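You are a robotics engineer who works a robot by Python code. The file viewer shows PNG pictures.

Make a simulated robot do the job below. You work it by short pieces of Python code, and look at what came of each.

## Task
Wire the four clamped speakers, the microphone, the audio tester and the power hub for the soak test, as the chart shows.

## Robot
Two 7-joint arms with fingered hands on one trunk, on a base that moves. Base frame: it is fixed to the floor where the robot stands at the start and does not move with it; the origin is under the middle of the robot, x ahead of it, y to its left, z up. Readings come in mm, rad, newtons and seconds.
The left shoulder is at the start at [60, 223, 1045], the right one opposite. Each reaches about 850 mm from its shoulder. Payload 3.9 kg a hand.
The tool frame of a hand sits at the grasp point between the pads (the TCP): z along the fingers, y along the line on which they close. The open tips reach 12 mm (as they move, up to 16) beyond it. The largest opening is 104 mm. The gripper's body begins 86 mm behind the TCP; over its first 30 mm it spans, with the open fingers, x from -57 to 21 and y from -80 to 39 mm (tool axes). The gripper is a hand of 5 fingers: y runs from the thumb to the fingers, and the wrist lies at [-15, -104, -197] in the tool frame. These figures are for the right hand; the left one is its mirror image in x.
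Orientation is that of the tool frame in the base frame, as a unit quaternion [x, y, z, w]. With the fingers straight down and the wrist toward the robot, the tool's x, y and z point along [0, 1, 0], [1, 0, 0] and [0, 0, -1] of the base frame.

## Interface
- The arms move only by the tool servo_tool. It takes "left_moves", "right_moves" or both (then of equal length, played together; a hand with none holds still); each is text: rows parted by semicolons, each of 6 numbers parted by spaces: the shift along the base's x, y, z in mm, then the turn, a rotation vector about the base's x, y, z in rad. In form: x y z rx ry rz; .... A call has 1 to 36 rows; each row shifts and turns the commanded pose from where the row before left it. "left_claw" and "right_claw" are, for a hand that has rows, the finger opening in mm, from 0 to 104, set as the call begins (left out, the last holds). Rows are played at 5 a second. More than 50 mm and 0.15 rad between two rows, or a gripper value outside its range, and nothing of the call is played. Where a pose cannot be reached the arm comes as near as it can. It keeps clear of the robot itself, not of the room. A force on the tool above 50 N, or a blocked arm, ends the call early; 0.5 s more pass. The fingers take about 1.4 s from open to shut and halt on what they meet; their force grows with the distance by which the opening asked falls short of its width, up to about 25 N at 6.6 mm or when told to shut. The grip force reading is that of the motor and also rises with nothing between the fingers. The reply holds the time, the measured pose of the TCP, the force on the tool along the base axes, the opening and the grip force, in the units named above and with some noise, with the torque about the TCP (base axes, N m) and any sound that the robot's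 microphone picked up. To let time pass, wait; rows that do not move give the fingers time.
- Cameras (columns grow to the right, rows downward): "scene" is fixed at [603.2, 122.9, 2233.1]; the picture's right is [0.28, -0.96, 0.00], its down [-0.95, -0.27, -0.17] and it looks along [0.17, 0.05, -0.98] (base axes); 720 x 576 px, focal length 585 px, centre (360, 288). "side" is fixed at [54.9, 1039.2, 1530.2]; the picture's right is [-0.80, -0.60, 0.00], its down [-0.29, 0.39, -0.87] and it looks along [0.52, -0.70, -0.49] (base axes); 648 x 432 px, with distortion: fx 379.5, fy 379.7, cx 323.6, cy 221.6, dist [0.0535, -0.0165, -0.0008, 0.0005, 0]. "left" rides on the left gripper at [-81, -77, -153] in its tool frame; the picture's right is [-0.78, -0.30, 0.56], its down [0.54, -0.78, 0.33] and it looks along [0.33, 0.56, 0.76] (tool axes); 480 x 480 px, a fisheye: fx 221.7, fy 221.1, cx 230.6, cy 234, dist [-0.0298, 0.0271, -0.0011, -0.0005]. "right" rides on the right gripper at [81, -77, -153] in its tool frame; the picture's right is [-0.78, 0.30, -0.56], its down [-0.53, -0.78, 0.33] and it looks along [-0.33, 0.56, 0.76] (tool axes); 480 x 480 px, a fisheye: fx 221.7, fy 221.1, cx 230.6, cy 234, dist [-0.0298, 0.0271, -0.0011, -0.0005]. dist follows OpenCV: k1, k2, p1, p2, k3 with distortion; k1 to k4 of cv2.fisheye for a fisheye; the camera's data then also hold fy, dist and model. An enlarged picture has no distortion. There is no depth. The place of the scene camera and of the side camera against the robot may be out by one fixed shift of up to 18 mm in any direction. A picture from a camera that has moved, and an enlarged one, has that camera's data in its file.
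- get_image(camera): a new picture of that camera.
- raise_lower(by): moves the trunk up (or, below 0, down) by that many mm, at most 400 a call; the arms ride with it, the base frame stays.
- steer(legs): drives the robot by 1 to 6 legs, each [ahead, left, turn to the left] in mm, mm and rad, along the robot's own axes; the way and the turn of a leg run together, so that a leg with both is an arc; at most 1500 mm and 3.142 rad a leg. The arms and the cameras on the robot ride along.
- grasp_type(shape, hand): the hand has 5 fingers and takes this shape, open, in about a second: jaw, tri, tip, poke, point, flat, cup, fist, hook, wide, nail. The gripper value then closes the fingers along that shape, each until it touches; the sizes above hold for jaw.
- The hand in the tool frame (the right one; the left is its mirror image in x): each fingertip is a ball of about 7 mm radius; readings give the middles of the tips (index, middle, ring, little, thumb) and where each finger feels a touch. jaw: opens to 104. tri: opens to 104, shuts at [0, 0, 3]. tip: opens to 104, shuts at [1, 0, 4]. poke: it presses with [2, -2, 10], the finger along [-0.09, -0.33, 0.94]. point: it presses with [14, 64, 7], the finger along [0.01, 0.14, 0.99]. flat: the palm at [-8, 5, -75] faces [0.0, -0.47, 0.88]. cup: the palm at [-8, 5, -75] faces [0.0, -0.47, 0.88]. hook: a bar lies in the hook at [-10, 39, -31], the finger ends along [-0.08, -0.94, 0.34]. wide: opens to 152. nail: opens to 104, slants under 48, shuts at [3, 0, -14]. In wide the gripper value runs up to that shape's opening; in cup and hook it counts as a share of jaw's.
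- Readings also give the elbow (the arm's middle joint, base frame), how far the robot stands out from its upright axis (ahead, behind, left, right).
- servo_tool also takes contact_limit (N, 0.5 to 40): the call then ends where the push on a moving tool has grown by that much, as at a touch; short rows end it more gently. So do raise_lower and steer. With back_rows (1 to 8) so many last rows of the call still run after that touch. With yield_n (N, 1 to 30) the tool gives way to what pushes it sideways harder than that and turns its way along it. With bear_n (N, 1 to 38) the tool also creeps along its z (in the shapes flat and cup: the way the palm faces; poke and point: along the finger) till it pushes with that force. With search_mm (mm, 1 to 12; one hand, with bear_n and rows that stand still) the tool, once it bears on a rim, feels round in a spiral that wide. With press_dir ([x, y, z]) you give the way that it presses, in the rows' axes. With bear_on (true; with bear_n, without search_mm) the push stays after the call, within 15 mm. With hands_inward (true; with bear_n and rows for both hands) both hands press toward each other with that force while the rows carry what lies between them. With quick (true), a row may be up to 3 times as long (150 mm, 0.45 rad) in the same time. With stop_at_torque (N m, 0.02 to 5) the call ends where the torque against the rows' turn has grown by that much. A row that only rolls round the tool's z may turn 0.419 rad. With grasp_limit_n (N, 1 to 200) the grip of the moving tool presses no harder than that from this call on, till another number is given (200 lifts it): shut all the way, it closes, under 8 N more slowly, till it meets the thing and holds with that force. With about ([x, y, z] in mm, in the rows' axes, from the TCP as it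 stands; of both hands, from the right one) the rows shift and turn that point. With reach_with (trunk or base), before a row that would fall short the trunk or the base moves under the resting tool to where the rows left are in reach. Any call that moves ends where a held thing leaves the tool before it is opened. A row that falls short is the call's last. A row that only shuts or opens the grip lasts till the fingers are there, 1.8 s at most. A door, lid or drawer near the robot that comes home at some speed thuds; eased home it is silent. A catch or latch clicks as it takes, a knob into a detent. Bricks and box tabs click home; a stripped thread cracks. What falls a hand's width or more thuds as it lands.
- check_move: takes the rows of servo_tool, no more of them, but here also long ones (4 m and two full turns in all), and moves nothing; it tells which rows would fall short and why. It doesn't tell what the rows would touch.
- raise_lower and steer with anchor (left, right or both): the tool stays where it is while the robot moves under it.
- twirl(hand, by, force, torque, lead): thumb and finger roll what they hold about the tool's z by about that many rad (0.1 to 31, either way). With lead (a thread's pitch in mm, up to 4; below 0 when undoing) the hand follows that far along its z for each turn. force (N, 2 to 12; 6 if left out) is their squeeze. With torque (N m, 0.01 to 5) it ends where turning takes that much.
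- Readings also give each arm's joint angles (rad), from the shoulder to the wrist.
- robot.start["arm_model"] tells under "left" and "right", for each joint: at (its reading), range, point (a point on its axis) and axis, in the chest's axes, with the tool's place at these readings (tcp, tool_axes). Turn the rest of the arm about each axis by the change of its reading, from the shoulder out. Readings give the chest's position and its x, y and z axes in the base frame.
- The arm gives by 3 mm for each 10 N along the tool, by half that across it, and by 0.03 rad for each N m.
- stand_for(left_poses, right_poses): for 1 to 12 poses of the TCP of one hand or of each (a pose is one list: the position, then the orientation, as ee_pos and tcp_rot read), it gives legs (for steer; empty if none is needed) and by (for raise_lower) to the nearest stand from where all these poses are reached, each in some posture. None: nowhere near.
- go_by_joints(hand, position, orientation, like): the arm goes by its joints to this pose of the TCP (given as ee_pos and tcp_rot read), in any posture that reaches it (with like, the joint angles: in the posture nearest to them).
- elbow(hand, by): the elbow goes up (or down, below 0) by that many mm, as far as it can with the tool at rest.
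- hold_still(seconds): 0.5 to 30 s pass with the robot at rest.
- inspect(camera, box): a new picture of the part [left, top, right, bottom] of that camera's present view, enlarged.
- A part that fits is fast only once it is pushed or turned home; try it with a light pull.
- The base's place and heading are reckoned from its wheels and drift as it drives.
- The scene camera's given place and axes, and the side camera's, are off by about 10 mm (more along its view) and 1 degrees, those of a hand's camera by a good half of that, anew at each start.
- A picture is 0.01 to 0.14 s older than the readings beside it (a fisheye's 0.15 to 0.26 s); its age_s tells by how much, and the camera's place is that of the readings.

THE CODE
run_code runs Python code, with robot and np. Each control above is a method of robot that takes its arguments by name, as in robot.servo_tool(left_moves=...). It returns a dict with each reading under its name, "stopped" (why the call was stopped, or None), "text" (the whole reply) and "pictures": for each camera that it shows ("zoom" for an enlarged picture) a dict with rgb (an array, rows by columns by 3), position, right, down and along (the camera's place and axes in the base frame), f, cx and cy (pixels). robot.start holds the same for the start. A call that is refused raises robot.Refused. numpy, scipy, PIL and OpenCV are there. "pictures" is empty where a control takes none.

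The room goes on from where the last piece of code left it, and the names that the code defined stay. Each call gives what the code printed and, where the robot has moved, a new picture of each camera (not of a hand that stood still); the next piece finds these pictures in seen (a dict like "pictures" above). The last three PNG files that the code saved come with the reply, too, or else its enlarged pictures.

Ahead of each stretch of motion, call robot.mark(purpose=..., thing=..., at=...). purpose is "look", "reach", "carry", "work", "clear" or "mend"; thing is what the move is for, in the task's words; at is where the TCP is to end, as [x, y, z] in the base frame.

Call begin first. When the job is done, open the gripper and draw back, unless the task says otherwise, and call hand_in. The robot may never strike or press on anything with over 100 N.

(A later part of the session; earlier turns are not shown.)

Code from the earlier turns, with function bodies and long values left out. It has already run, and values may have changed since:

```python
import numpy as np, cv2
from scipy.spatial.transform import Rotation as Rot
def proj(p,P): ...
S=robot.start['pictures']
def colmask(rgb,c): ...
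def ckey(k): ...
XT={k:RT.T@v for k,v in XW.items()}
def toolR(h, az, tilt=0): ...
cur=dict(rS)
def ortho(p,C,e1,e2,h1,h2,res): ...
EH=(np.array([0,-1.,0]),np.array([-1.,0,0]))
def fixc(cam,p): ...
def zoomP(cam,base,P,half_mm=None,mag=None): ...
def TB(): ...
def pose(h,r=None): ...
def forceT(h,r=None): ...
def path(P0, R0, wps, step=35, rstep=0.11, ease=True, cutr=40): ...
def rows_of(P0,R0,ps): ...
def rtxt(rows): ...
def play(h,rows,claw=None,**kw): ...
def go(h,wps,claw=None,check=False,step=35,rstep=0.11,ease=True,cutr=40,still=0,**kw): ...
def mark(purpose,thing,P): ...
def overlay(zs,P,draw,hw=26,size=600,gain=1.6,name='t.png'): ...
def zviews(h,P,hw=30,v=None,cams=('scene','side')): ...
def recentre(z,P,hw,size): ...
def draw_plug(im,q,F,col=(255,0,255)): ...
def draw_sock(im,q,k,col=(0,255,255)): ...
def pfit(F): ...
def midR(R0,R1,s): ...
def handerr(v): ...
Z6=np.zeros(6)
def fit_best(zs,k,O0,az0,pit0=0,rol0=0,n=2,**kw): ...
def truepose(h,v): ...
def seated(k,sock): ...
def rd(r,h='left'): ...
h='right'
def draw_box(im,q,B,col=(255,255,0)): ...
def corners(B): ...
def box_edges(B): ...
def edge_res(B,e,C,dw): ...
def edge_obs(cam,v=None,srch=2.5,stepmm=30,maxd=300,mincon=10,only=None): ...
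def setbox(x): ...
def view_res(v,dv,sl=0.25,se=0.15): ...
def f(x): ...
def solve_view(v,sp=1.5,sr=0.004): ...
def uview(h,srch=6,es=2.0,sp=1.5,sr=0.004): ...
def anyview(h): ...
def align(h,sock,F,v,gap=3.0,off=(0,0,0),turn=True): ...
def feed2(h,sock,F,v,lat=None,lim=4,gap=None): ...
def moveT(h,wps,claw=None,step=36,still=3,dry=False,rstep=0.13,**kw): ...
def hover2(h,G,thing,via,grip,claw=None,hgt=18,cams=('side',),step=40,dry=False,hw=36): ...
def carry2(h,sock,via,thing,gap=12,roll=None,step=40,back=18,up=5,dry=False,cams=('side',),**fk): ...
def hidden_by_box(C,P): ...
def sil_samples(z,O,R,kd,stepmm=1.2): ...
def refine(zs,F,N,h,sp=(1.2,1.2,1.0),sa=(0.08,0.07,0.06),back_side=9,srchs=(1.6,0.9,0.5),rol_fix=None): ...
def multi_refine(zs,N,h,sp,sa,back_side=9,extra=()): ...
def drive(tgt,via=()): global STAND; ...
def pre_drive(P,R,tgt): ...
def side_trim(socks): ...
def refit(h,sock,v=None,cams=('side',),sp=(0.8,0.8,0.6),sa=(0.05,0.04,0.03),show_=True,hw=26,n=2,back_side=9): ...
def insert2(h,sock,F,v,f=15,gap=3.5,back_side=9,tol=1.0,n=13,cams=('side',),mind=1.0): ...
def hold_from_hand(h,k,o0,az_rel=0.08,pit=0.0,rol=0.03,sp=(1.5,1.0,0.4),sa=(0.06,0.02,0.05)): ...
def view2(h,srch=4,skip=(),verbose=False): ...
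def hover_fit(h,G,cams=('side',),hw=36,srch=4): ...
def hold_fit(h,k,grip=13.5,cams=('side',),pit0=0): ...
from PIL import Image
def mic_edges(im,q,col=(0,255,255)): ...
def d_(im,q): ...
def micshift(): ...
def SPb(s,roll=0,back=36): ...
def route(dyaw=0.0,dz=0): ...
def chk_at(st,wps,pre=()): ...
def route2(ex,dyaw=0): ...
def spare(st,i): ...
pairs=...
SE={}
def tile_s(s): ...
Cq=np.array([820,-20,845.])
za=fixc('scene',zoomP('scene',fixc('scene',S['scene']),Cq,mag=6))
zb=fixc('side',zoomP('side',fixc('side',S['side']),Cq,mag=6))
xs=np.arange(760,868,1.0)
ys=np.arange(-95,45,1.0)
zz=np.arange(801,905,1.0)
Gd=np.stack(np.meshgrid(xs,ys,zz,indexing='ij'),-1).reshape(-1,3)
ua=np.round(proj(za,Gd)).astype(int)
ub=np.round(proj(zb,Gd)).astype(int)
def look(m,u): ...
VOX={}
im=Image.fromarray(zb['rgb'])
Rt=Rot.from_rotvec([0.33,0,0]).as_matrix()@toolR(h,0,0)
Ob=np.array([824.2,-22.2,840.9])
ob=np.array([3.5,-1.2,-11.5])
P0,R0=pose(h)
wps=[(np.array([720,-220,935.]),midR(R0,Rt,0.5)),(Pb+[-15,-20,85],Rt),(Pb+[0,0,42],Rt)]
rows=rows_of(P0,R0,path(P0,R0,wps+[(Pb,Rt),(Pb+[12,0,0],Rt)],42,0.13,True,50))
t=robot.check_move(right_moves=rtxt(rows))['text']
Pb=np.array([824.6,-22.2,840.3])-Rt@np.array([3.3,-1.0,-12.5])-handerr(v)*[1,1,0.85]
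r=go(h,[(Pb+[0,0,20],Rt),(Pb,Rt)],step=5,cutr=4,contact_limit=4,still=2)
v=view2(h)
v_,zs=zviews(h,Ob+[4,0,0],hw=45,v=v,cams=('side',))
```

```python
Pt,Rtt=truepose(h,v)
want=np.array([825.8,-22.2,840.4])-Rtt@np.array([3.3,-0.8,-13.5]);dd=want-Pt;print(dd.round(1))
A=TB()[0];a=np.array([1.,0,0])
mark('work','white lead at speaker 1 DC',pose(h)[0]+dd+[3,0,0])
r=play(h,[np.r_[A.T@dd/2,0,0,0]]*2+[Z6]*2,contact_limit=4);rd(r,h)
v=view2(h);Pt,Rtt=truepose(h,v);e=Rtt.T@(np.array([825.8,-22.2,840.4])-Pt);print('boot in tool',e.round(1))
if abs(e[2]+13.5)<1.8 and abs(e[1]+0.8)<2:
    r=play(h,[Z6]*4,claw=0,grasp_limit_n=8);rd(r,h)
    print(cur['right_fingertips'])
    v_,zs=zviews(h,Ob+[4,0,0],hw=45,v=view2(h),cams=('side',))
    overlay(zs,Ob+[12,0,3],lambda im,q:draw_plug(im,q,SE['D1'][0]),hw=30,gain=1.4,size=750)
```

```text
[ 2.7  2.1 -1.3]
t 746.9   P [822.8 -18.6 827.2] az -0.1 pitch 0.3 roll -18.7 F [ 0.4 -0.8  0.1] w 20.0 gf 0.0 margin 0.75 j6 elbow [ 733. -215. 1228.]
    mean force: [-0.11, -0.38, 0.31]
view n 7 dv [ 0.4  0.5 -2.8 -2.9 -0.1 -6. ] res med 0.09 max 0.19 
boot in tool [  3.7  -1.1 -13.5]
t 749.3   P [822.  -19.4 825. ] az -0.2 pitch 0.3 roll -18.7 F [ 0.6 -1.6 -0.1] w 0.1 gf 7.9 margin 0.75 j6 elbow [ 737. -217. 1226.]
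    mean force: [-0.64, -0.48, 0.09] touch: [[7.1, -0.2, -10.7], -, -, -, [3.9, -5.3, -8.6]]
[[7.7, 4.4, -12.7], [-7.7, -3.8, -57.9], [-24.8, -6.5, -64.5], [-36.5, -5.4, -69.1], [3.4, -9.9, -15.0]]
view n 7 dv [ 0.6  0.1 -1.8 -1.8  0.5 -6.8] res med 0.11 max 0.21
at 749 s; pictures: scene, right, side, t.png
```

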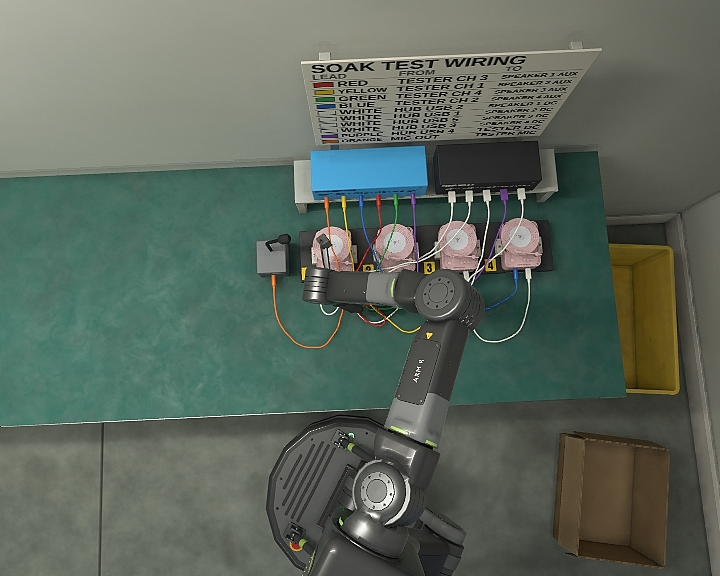

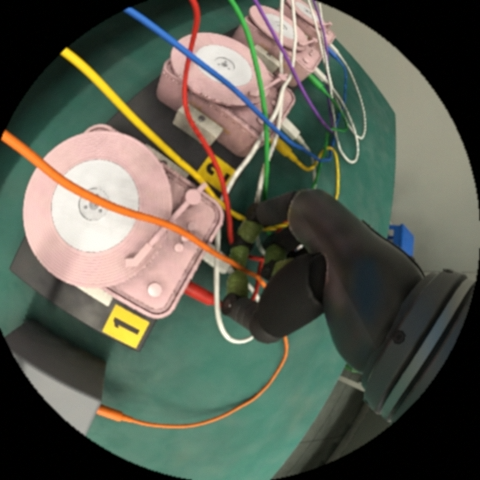

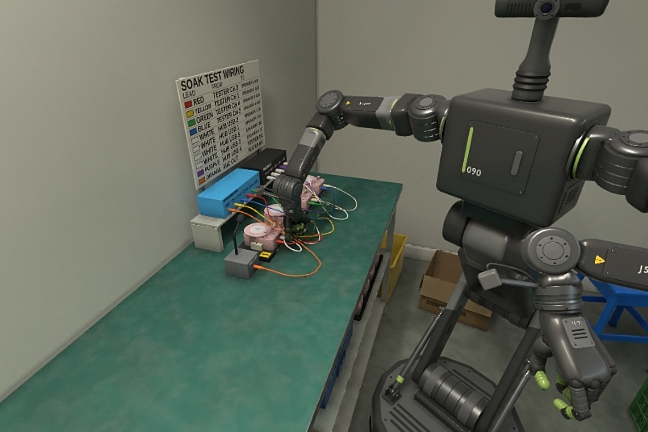

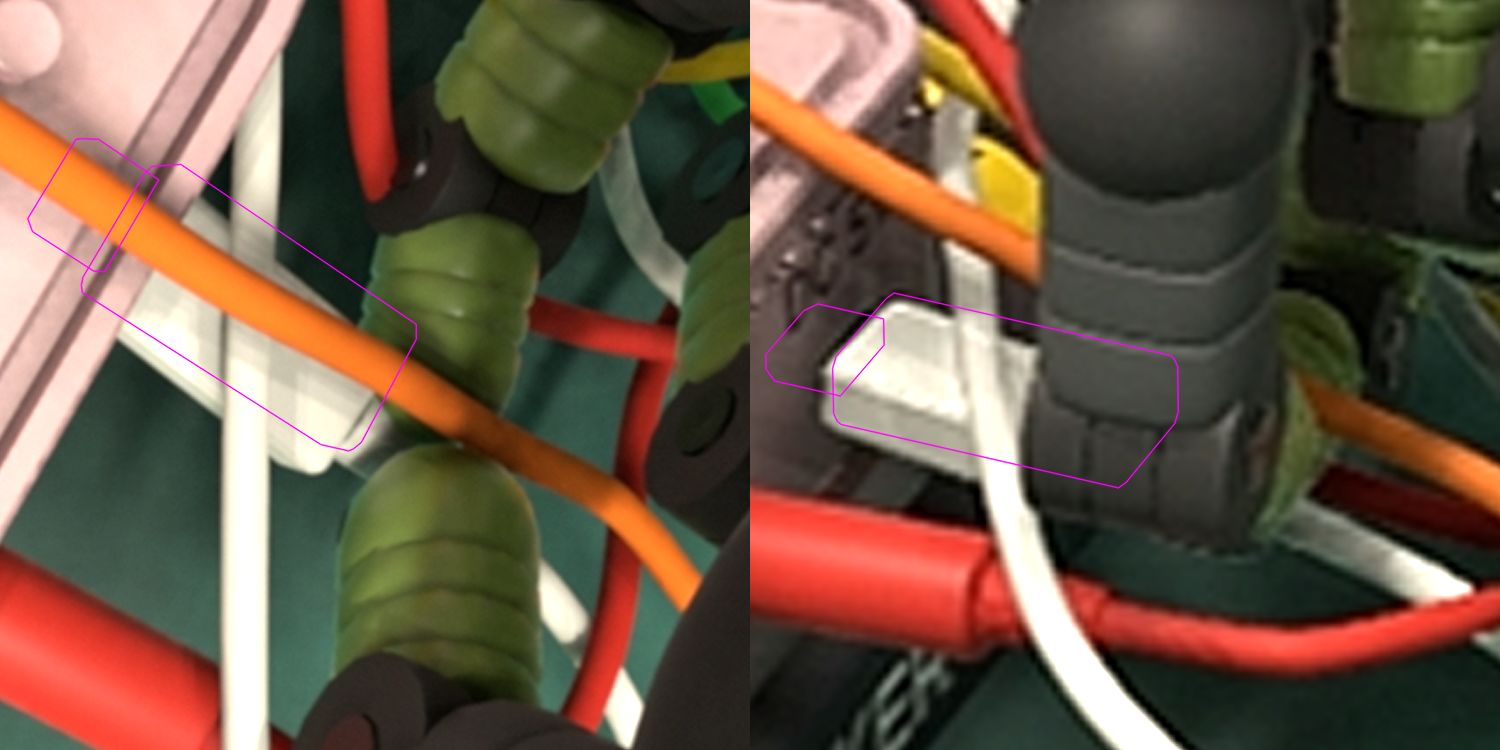

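```python
v=view2(h,skip=('w1C',));v_,zs=zviews(h,XT['D1']+[-14,0,0],hw=30,v=v,cams=('side',))
F0_=SE['D1'][0];print('before',F0_['O'].round(2),np.degrees([F0_['az'],F0_['pit'],F0_['rol']]).round(1))
best=[]
for az0,p0 in ((-0.1,0.05),(-0.05,0.1),(-0.12,0.0)):
    Fq=fit_best(zs,'w1C',XT['D1']+[-0.7,0.6,-0.3],az0,p0,0.0,sp=(0.8,0.8,0.8),sa=(0.08,0.08,0.08));pfit(Fq);best.append(Fq)
Fq=max(best,key=lambda f:f['score'])
def d2(im,q): draw_plug(im,q,Fq);draw_sock(im,q,'D1')
overlay(zs,XT['D1']+[-14,0,0],d2,hw=24,gain=1.1,size=800)
print('rear',(Fq['O']-Fq['R'][:,0]*33).round(1))
```

```text
view n 7 dv [ 0.6  0.1 -1.8 -1.8  0.5 -6.8] res med 0.10 max 0.21 
before [859.37 -22.2  840.9 ] [-0.6  2.1  0.4]
 plug O [859.2 -20.9 841.3] tip [865.94 -21.51 842.16] az -4.8 pit 7.1 rol -1.2 score 46
 plug O [859.1 -20.8 841.4] tip [865.87 -21.31 842.3 ] az -4.2 pit 7.4 rol -1.0 score 46
 plug O [859.2 -21.  841.3] tip [865.96 -21.56 842.12] az -4.9 pit 6.9 rol -1.2 score 45
rear [826.5 -18.4 837.2]
at 749 s; pictures: t.png
```

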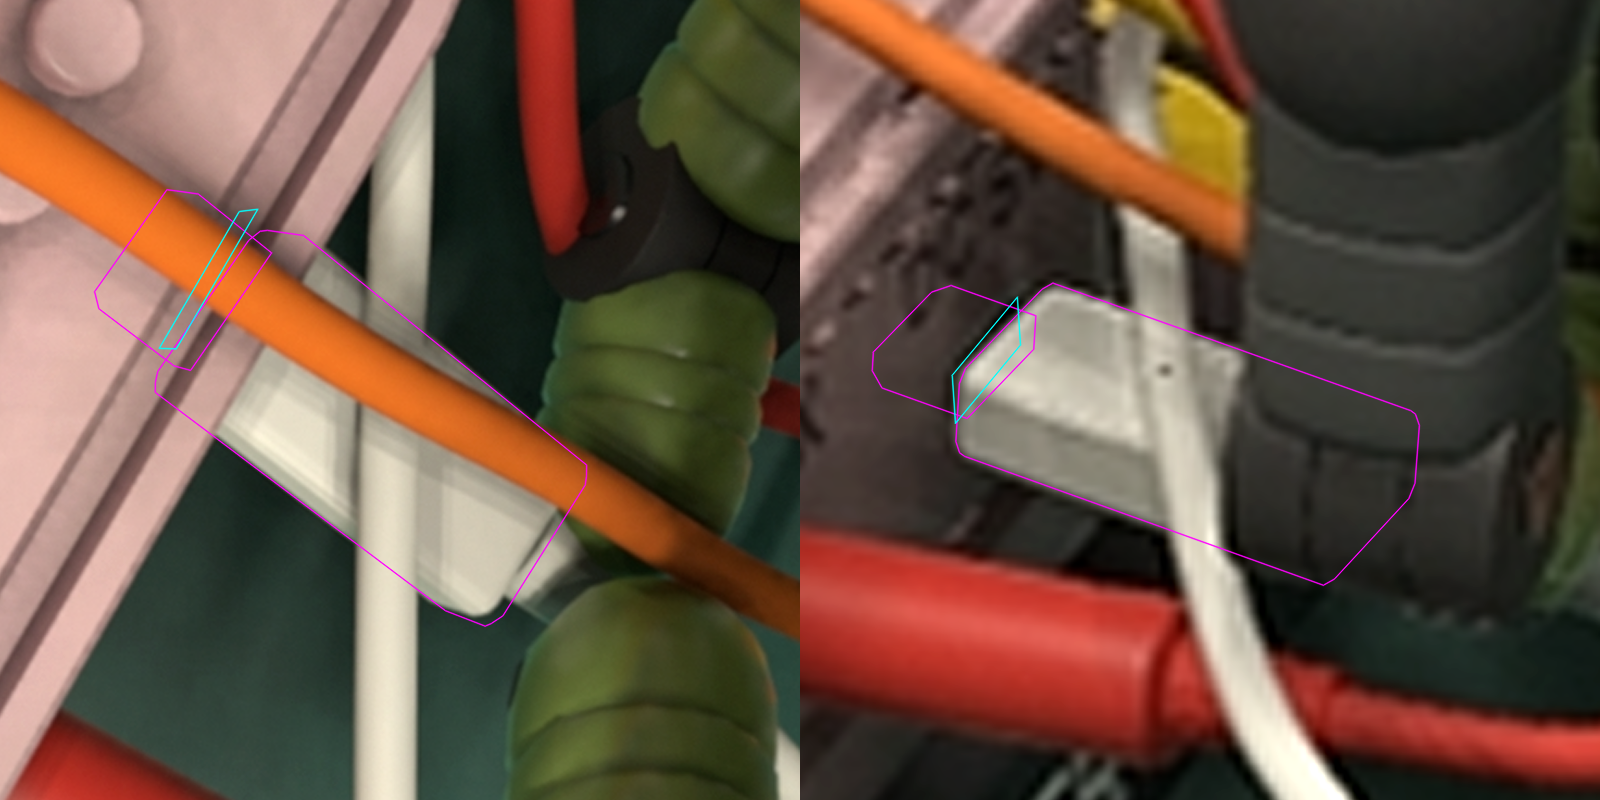

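```python
r=play(h,[np.r_[A.T@[0.3,-1.6,1.6],0,0,0]]*2+[Z6]*3);rd(r,h)
def fitD1(az0=0,p0=0.03):
    global v,zs
    v=view2(h,skip=('w1C',));v_,zs=zviews(h,XT['D1']+[-14,0,0],hw=30,v=v,cams=('side',))
    c=[fit_best(zs,'w1C',XT['D1']+[-0.9,0,0],az0+da,p0+dp,0.0,sp=(0.8,0.6,0.6),sa=(0.06,0.06,0.06)) for da,dp in ((0,0),(-0.04,0.03),(0.03,-0.03))]
    Fq=max(c,key=lambda f:f['score']);pfit(Fq);print('gap',(Fq['O']-XT['D1']).round(2),'tail',(Fq['O']-Fq['R'][:,0]*33-XT['D1']).round(1))
    overlay(zs,XT['D1']+[-14,0,0],lambda im,q:(draw_plug(im,q,Fq),draw_sock(im,q,'D1')),hw=24,gain=1.1,size=800);return Fq
Fq=fitD1()
```

```text
t 750.4   P [821.7 -22.5 828.8] az -0.2 pitch 0.3 roll -18.7 F [-4.5 -0.9 -0.8] w 0.1 gf 8.2 margin 0.75 j6 elbow [ 734. -222. 1230.]
    mean force: [-3.46, -1.08, -0.62] touch: [[6.6, -0.1, -8.8], -, -, -, [3.6, -4.6, -8.8]]
view n 11 dv [ 1.6  0.2 -2.4 -1.   1.3 -8. ] res med 0.06 max 0.13 
 plug O [859.6 -21.8 841.3] tip [866.41 -21.89 841.6 ] az -0.5 pit 2.6 rol -0.9 score 46
gap [-1.06  0.13  0.36] tail [-34.    0.4  -1.1]
at 750 s; pictures: scene, right, side, t.png
```

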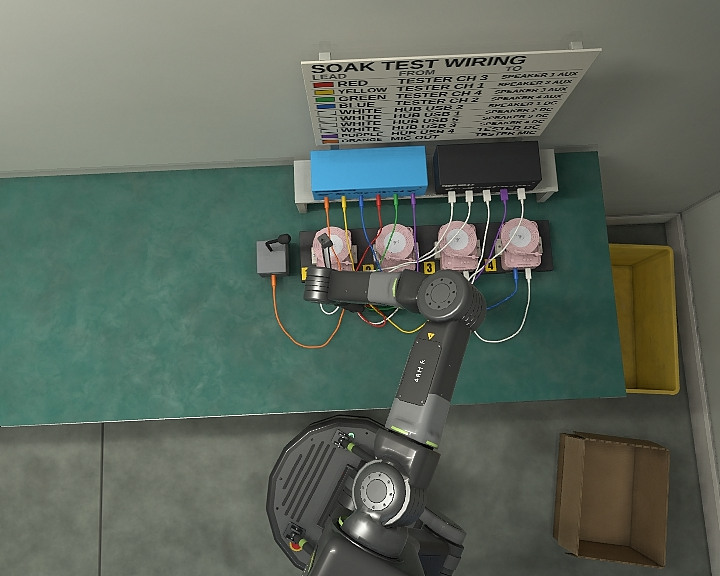

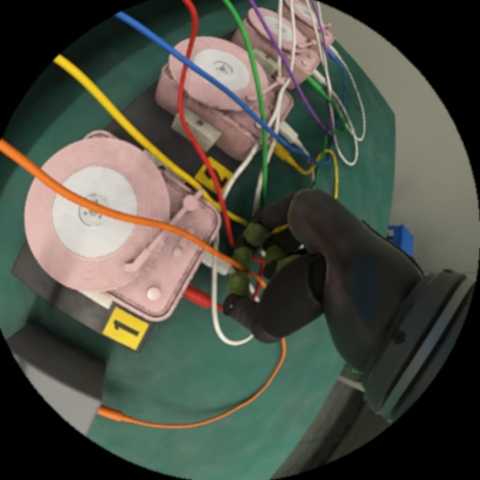

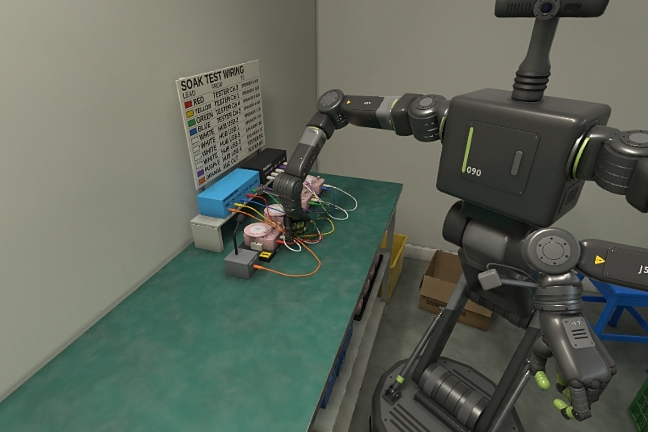

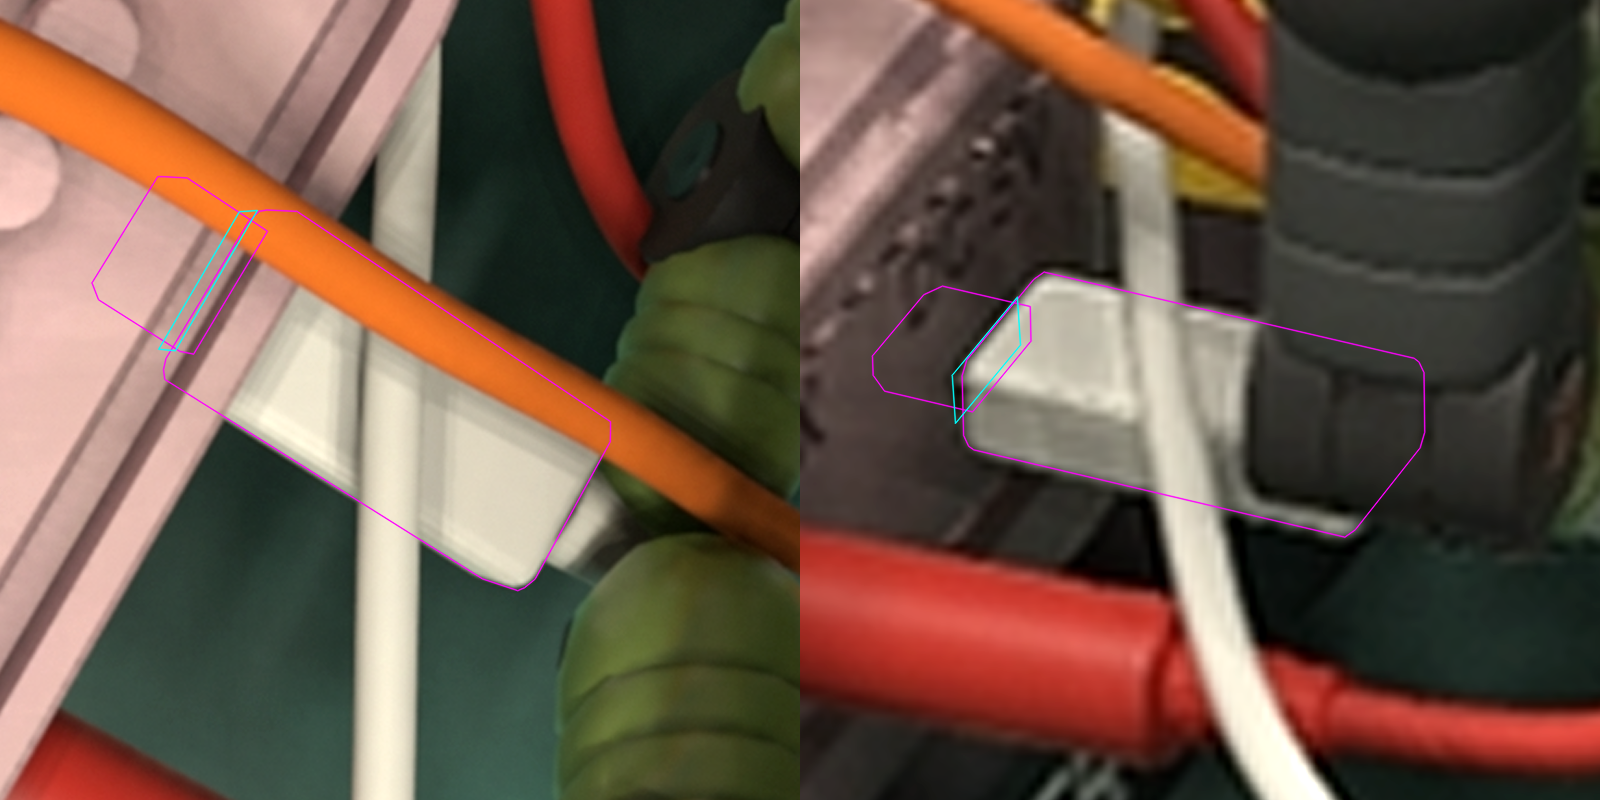

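```python
r=play(h,[np.r_[0,0,0.4,0,0,0]]*2+[Z6]*8,bear_n=16,press_dir=(A.T@a).tolist(),grasp_limit_n=20);rd(r,h)
Fq=fitD1()
```

```text
t 752.6   P [824.9 -21.9 831. ] az -0.1 pitch 0.0 roll -19.1 F [-16.   -0.9   1.5] w 0.1 gf 19.9 margin 0.75 j6 elbow [ 735. -218. 1230.]
    mean force: [-12.5, -4.5, 0.18] touch: [[1.8, -0.3, -8.8], -, -, -, [-0.1, -5.8, -9.2]]
view n 10 dv [ 1.2 -1.2 -1.9  1.7  2.  -6.3] res med 0.09 max 0.13 
 plug O [860.7 -21.7 841.5] tip [867.53 -21.75 841.63] az -0.1 pit 0.8 rol -0.6 score 44
gap [0.05 0.21 0.61] tail [-32.9   0.2   0.1]
at 753 s; pictures: scene, right, side, t.png
```

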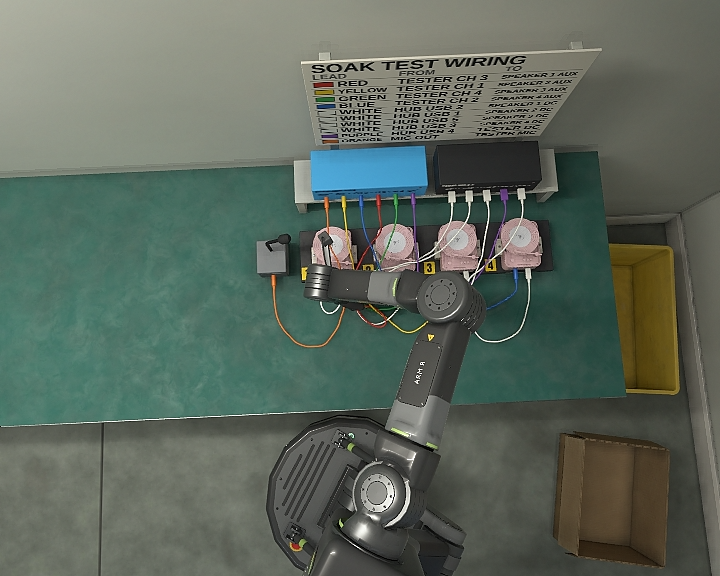

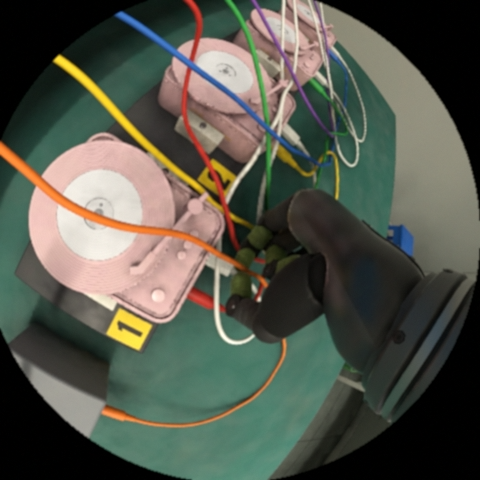

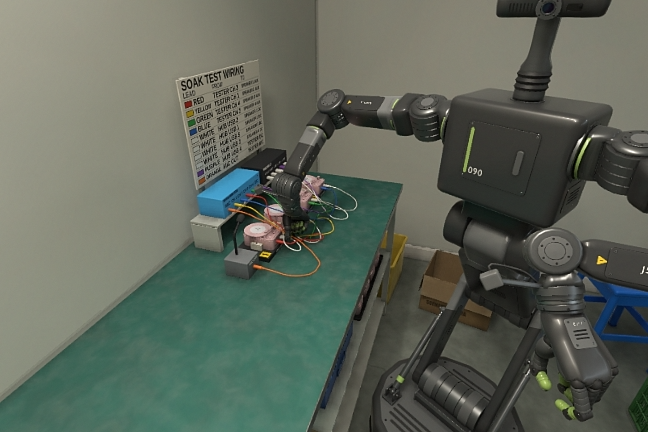

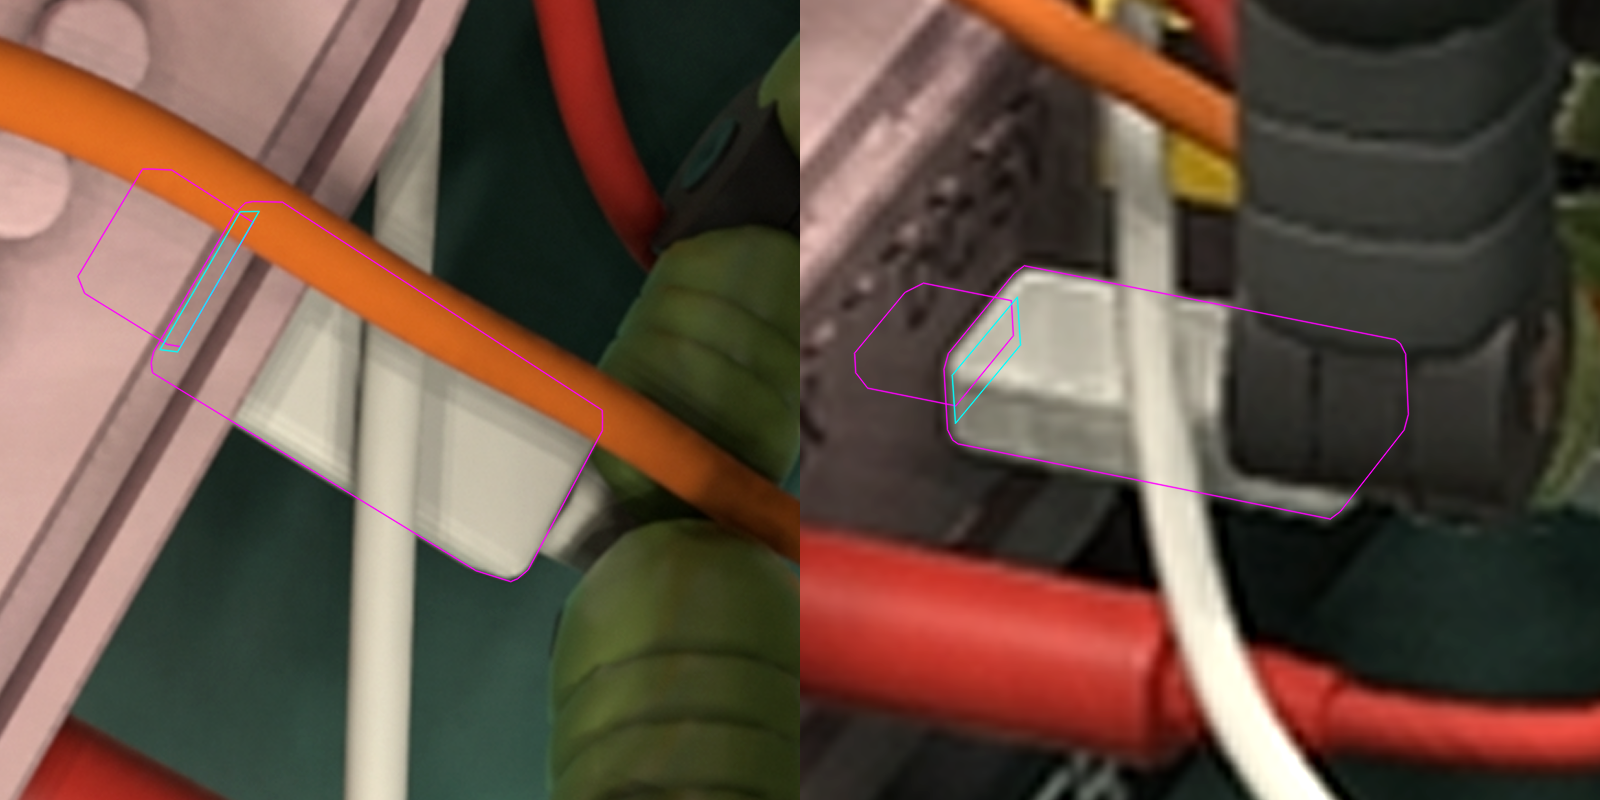

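```python
r=play(h,[np.r_[A.T@a*-1.5,0,0,0]]*3+[Z6]*2);rd(r,h)
f0=forceT(h)@a
x0=pose(h)[0]@a
r=play(h,[Z6]*5,bear_n=2,press_dir=(A.T@-a).tolist());rd(r,h);print('moved',pose(h)[0]@a-x0)
Fq=fitD1()
```

```text
t 753.7   P [824.7 -21.8 831. ] az -0.1 pitch 0.2 roll -19.2 F [-7.8  0.2  0.4] w 0.1 gf 20.0 margin 0.75 j6 elbow [ 734. -220. 1228.]
    mean force: [-7.79, -3.77, 0.59] touch: [[2.0, 0.4, -8.8], -, -, -, [-0.3, -5.3, -8.9]]
t 754.9   P [823.5 -20.8 830.2] az -0.3 pitch 0.3 roll -19.3 F [ 4.1 -1.3 -0.4] w 0.1 gf 20.3 margin 0.75 j6 elbow [ 733. -221. 1233.]
    mean force: [0.3, -1.09, 0.1] touch: [[3.4, -1.6, -8.0], -, -, -, [2.3, -5.3, -9.0]]
moved -1.174831842943263
view n 10 dv [ 0.3 -0.8 -2.   1.8  0.4 -4.9] res med 0.08 max 0.12 
 plug O [860.5 -21.5 841.6] tip [867.31 -21.65 841.62] az -0.9 pit 0.5 rol -0.6 score 46
gap [-0.17  0.41  0.63] tail [-33.2   0.9   0.4]
at 755 s; pictures: scene, left, side, t.png
```

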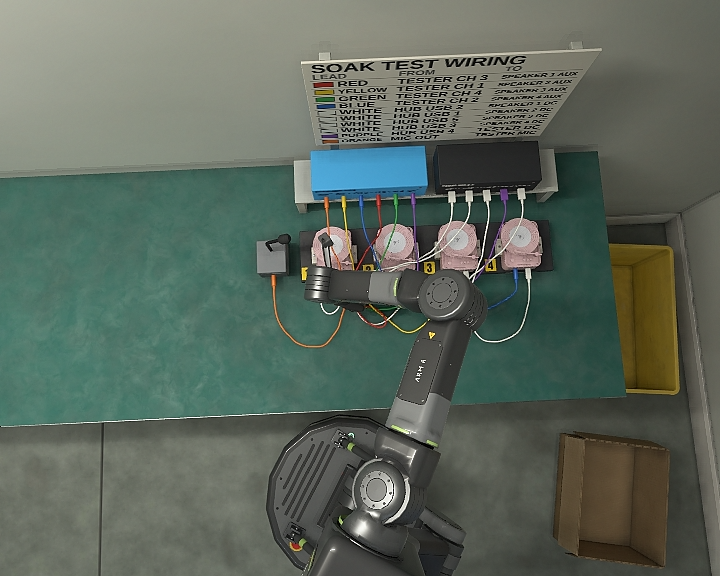

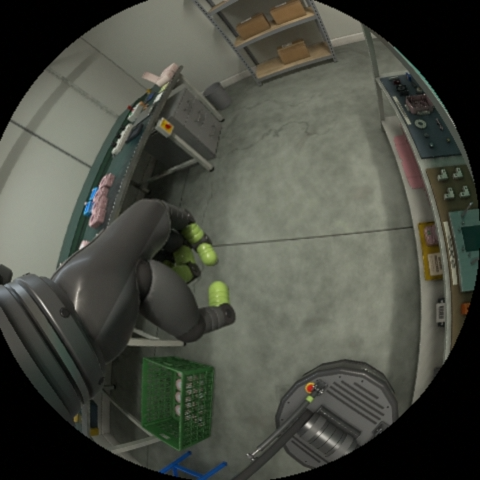

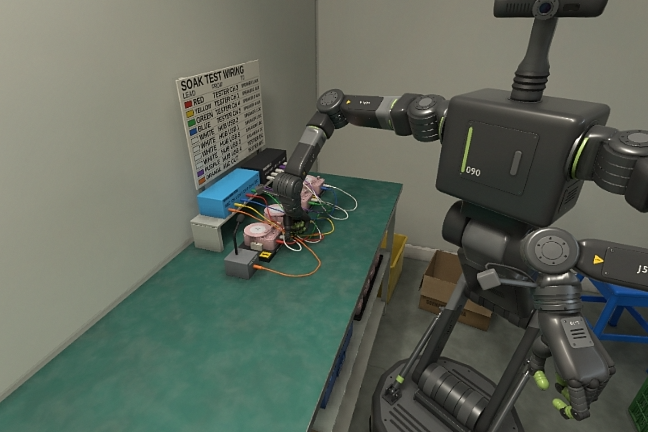

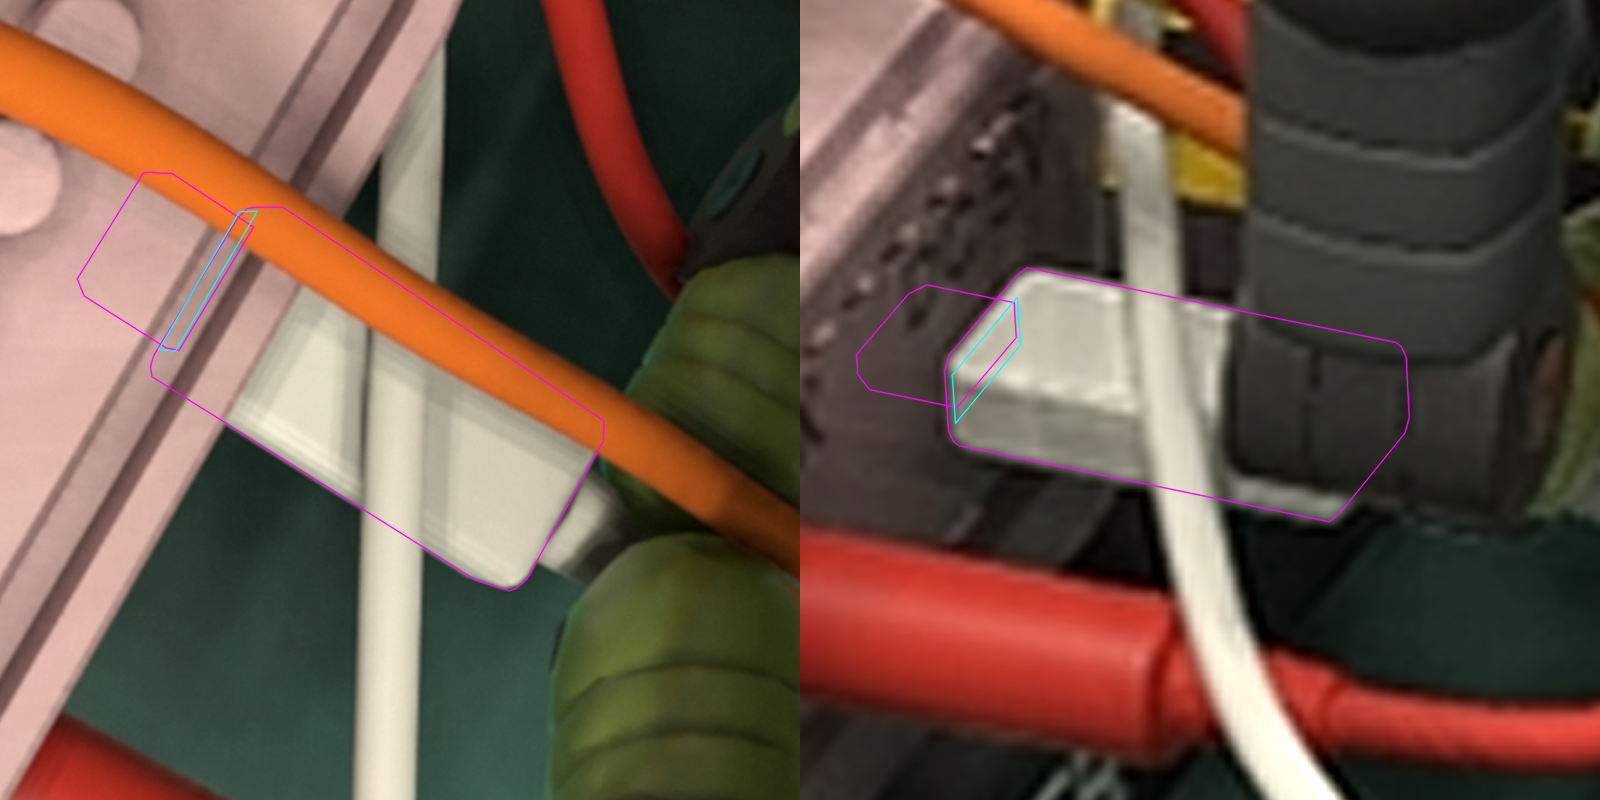

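```python
P0,R0=pose(h)
mark('clear','white lead at speaker 1 DC',P0+[-6,0,62])
r=play(h,[np.r_[A.T@a*0.8,0,0,0]]+[Z6]*2,claw=21,grasp_limit_n=6);rd(r,h)
r=play(h,[np.r_[A.T@[-1.5,0.5,4],0,0,0]]+[np.r_[A.T@[-0.4,0.2,5],0,0,0]]*11+[Z6],contact_limit=3);rd(r,h)
v=view2(h);v_,zs=zviews(h,Ob+[0,0,25],hw=70,v=v,cams=('side',))
overlay(zs,Ob+[0,0,25],None,hw=65,gain=1.2,size=800)
```

```text
t 756.3   P [821.2 -20.8 831.4] az -0.0 pitch 0.1 roll -19.2 F [0.1 0.2 0.5] w 21.1 gf 0.0 margin 0.75 j6 elbow [ 732. -219. 1232.]
    mean force: [0.07, 0.42, 0.12]
t 759.2   P [816.8 -17.8 889.3] az -0.0 pitch 0.1 roll -19.2 F [ 0.4  0.6 -0.9] w 21.1 gf 0.0 margin 0.59 j6 elbow [ 721. -244. 1248.]
view n 15 dv [ 0.2 -0.8  0.3  1.6  0.7 -5.9] res med 0.08 max 0.30
at 759 s; pictures: scene, right, side, t.png
```

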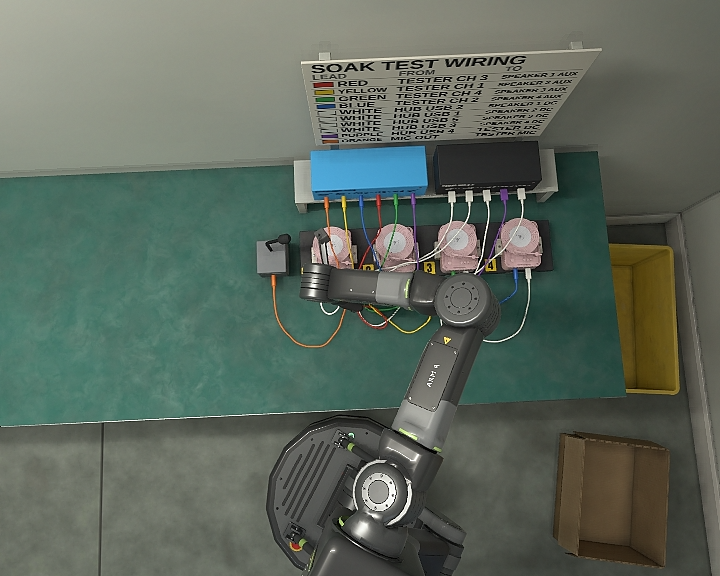

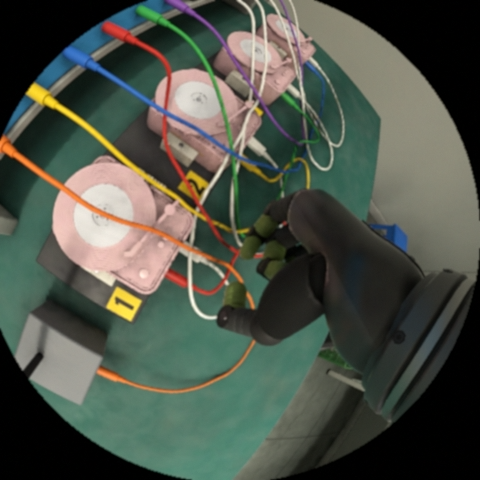

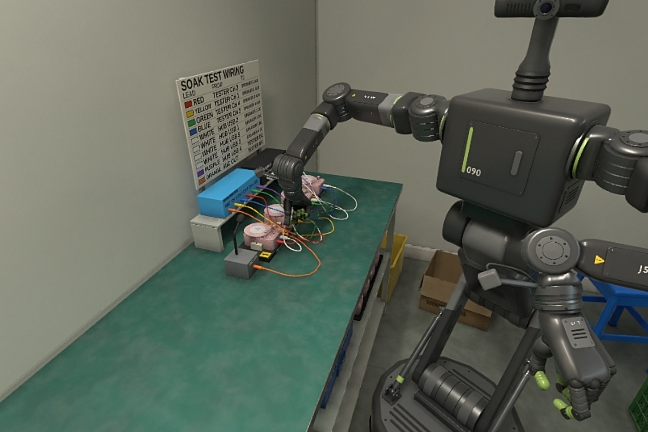

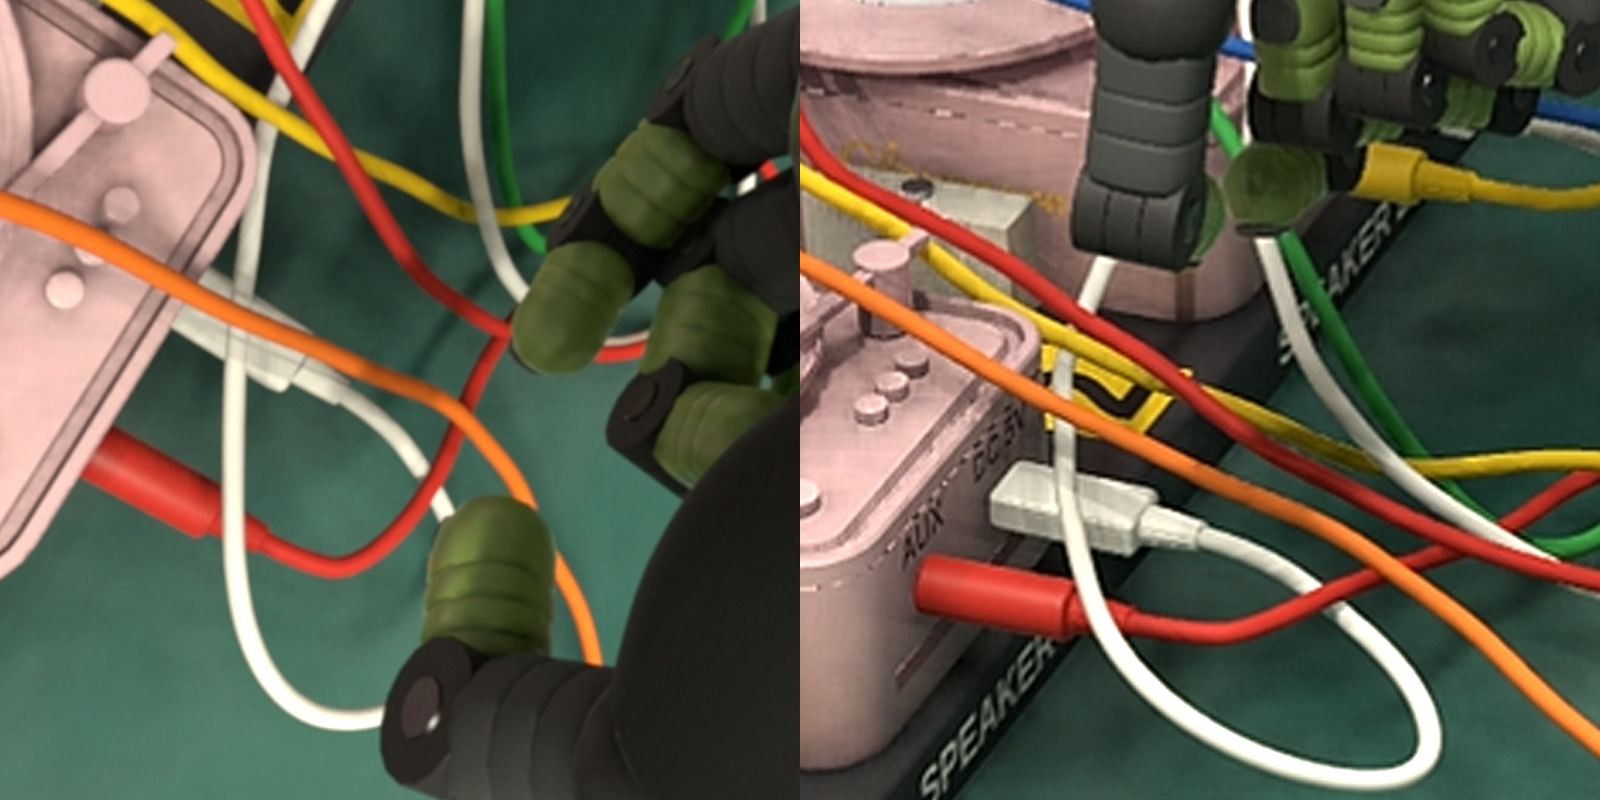

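```python
zold=SE['D1'][1][1]
znew=fixc('side',zoomP('side',fixc('side',S['side']),XT['D1'],mag=6))
Cq=XT['D1']+[-13,0,0]
qa=recentre(zold,Cq,22,660);qb=recentre(znew,Cq,22,660)
ia=qa['rgb'].astype(np.uint8);ib=qb['rgb'].astype(np.uint8)
def shift_at(P,hw=40):
    u=np.round(proj(qa,P)[0]).astype(int);ga=cv2.GaussianBlur(ia.astype(np.float32).mean(2),(0,0),2);gb=cv2.GaussianBlur(ib.astype(np.float32).mean(2),(0,0),2)
    T=ga[u[1]-hw:u[1]+hw,u[0]-hw:u[0]+hw];W=gb[u[1]-hw-30:u[1]+hw+30,u[0]-hw-30:u[0]+hw+30]
    m=cv2.matchTemplate(W,T,cv2.TM_CCOEFF_NORMED);j=np.unravel_index(m.argmax(),m.shape);return (np.array(j[::-1])-30)/15.,m.max().round(2)
print('front',shift_at(XT['D1']+[-2,2,1],55));print('rear',shift_at(XT['D1']+[-27,2,0],55));print('x axis in picture',((proj(qa,Cq+[1,0,0])-proj(qa,Cq))/15).round(2))
Image.fromarray(np.hstack([ia,ib])).save('t.png')
Fq=fitD1() if False else None
```

```text
front (array([-1.133, -0.067]), np.float32(0.99))
rear (array([-1.133, -0.467]), np.float32(0.97))
x axis in picture [[-0.92 -0.17]]
at 759 s; pictures: t.png
```

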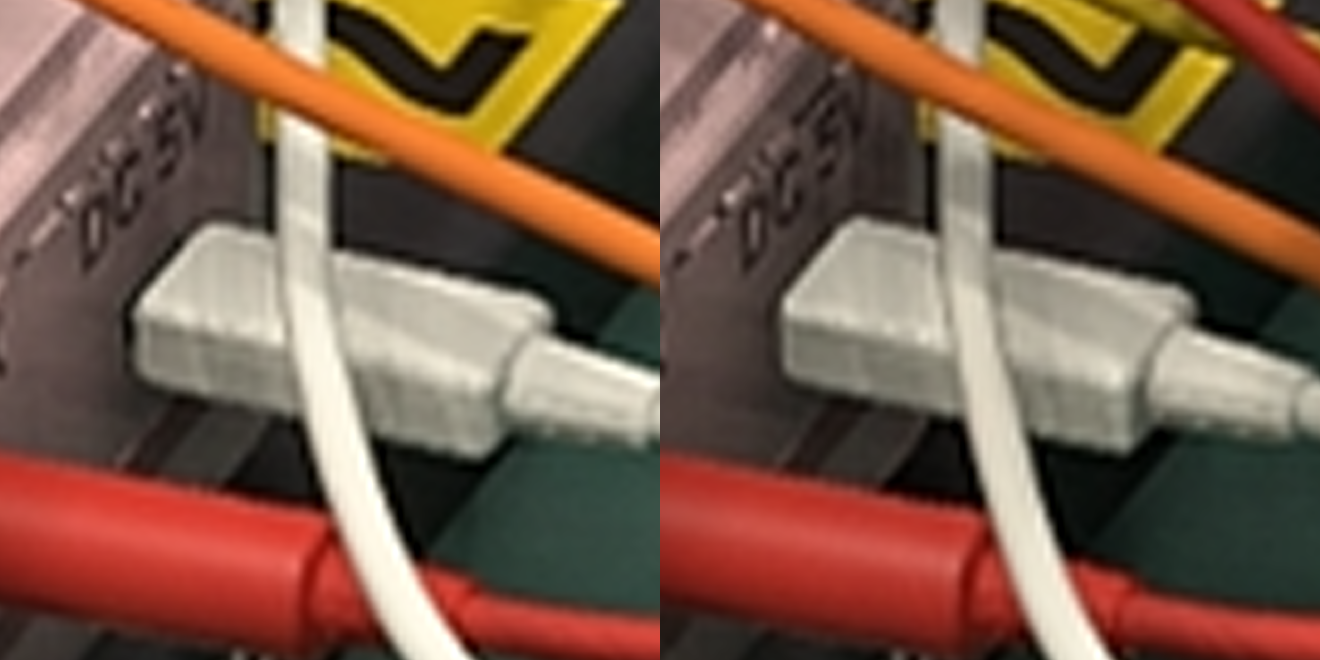

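```python
P0,R0=pose(h);Rend=toolR(h,np.radians(-65),0);Pend=np.array([605,-370,930.])
wps=[(P0+[-15,-15,35],R0),(np.array([715,-220,940.]),midR(R0,Rend,0.5)),(Pend,Rend)]
mark('clear','white lead at speaker 1 DC',Pend)
r=moveT(h,wps,claw=70,step=42,still=2)
if r is not None: rd(r,h)
```

```text
13 rows every row is in reach
t 763.1   P [ 605.3 -369.9  929.1] az -65.0 pitch -0.1 roll 0.3 F [-0.2  0.3 -0.5] w 70.3 gf 0.0 margin 0.17 j2 elbow [ 539. -376. 1379.]
    mean force: [-0.2, -0.09, -0.04]
at 763 s; pictures: scene, right, side
```

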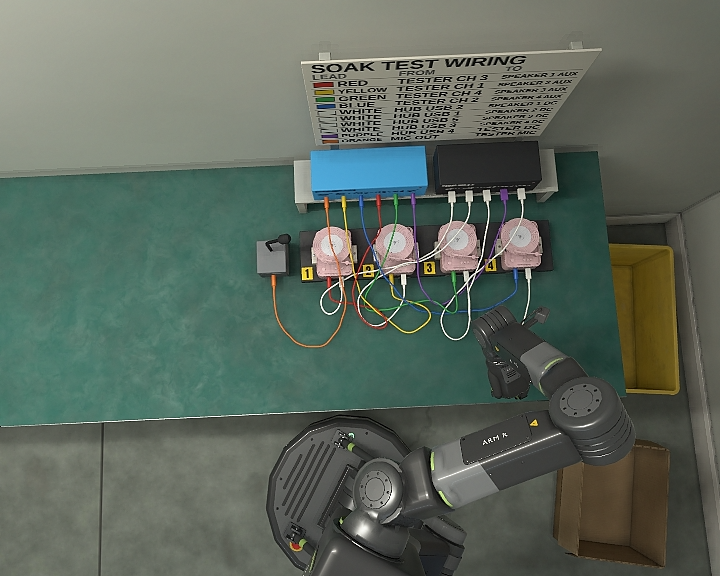

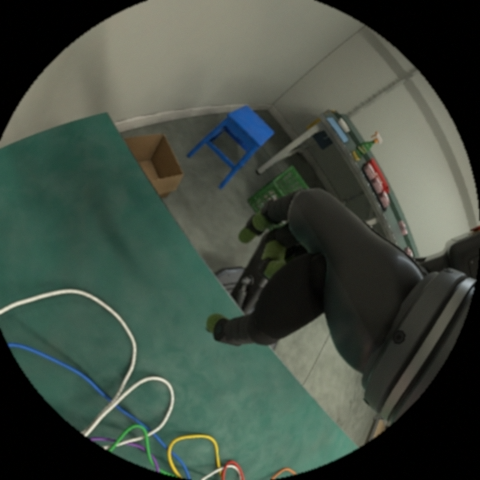

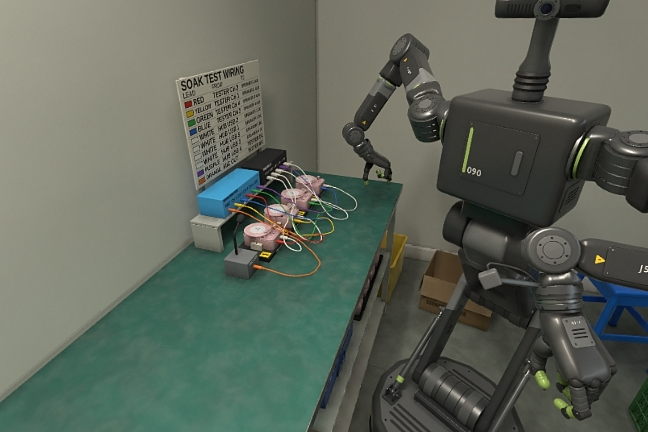

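```python
for k,s in pairs:
    SE[s]=seated(k,s)
print('left opening',cur['left_gripper_width'],'right',cur['right_gripper_width'],'mic shift',micshift())
C1=np.array([830,-380,850.])
z=fixc('scene',zoomP('scene',fixc('scene',S['scene']),C1,mag=4));im1,_=ortho(z,C1,*EH,150,160,0.32);Image.fromarray(im1).save('t.png')
z2=fixc('side',zoomP('side',fixc('side',S['side']),C1,mag=6));im=Image.fromarray(z2['rgb']);im.resize((im.width*2,im.height*2),Image.LANCZOS).save('z.png')
```

```text
A1 shoulder-socket [0.02 0.   0.24] score 60
A2 shoulder-socket [-0.06  0.04  0.81] score 51
A3 shoulder-socket [-0.14 -0.05  0.36] score 51
A4 shoulder-socket [-0.09  0.4   0.37] score 42
D1 shoulder-socket [-0.33  0.21  0.28] score 74
D2 shoulder-socket [-0.94  0.1   0.06] score 91
D3 shoulder-socket [-0.65 -0.15  0.26] score 79
D4 shoulder-socket [-0.88  0.28  0.43] score 97
MO shoulder-socket [ 0.35 -0.12 -0.2 ] score 53
MIC shoulder-socket [-0.13 -0.32 -0.16] score 55
CH1 shoulder-socket [-0.02 -0.34  0.33] score 54
CH2 shoulder-socket [ 0.52 -0.16 -0.22] score 41
CH3 shoulder-socket [-0.01 -0.07  0.12] score 62
CH4 shoulder-socket [-0.17 -0.28  0.32] score 45
TDC shoulder-socket [-0.17 -0.24 -0.31] score 75
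U1 shoulder-socket [-0.55  0.13  0.09] score 101
U2 shoulder-socket [-0.59  0.13 -0.01] score 97
U3 shoulder-socket [-0.67 -0.23  0.05] score 101
U4 shoulder-socket [-0.77 -0.18  0.94] score 62
U5 shoulder-socket [-0.66 -0.13  0.18] score 95
left opening 16.3 right 70.3 mic shift [-0.01 -0.  ]
at 763 s; pictures: t.png, z.png
```

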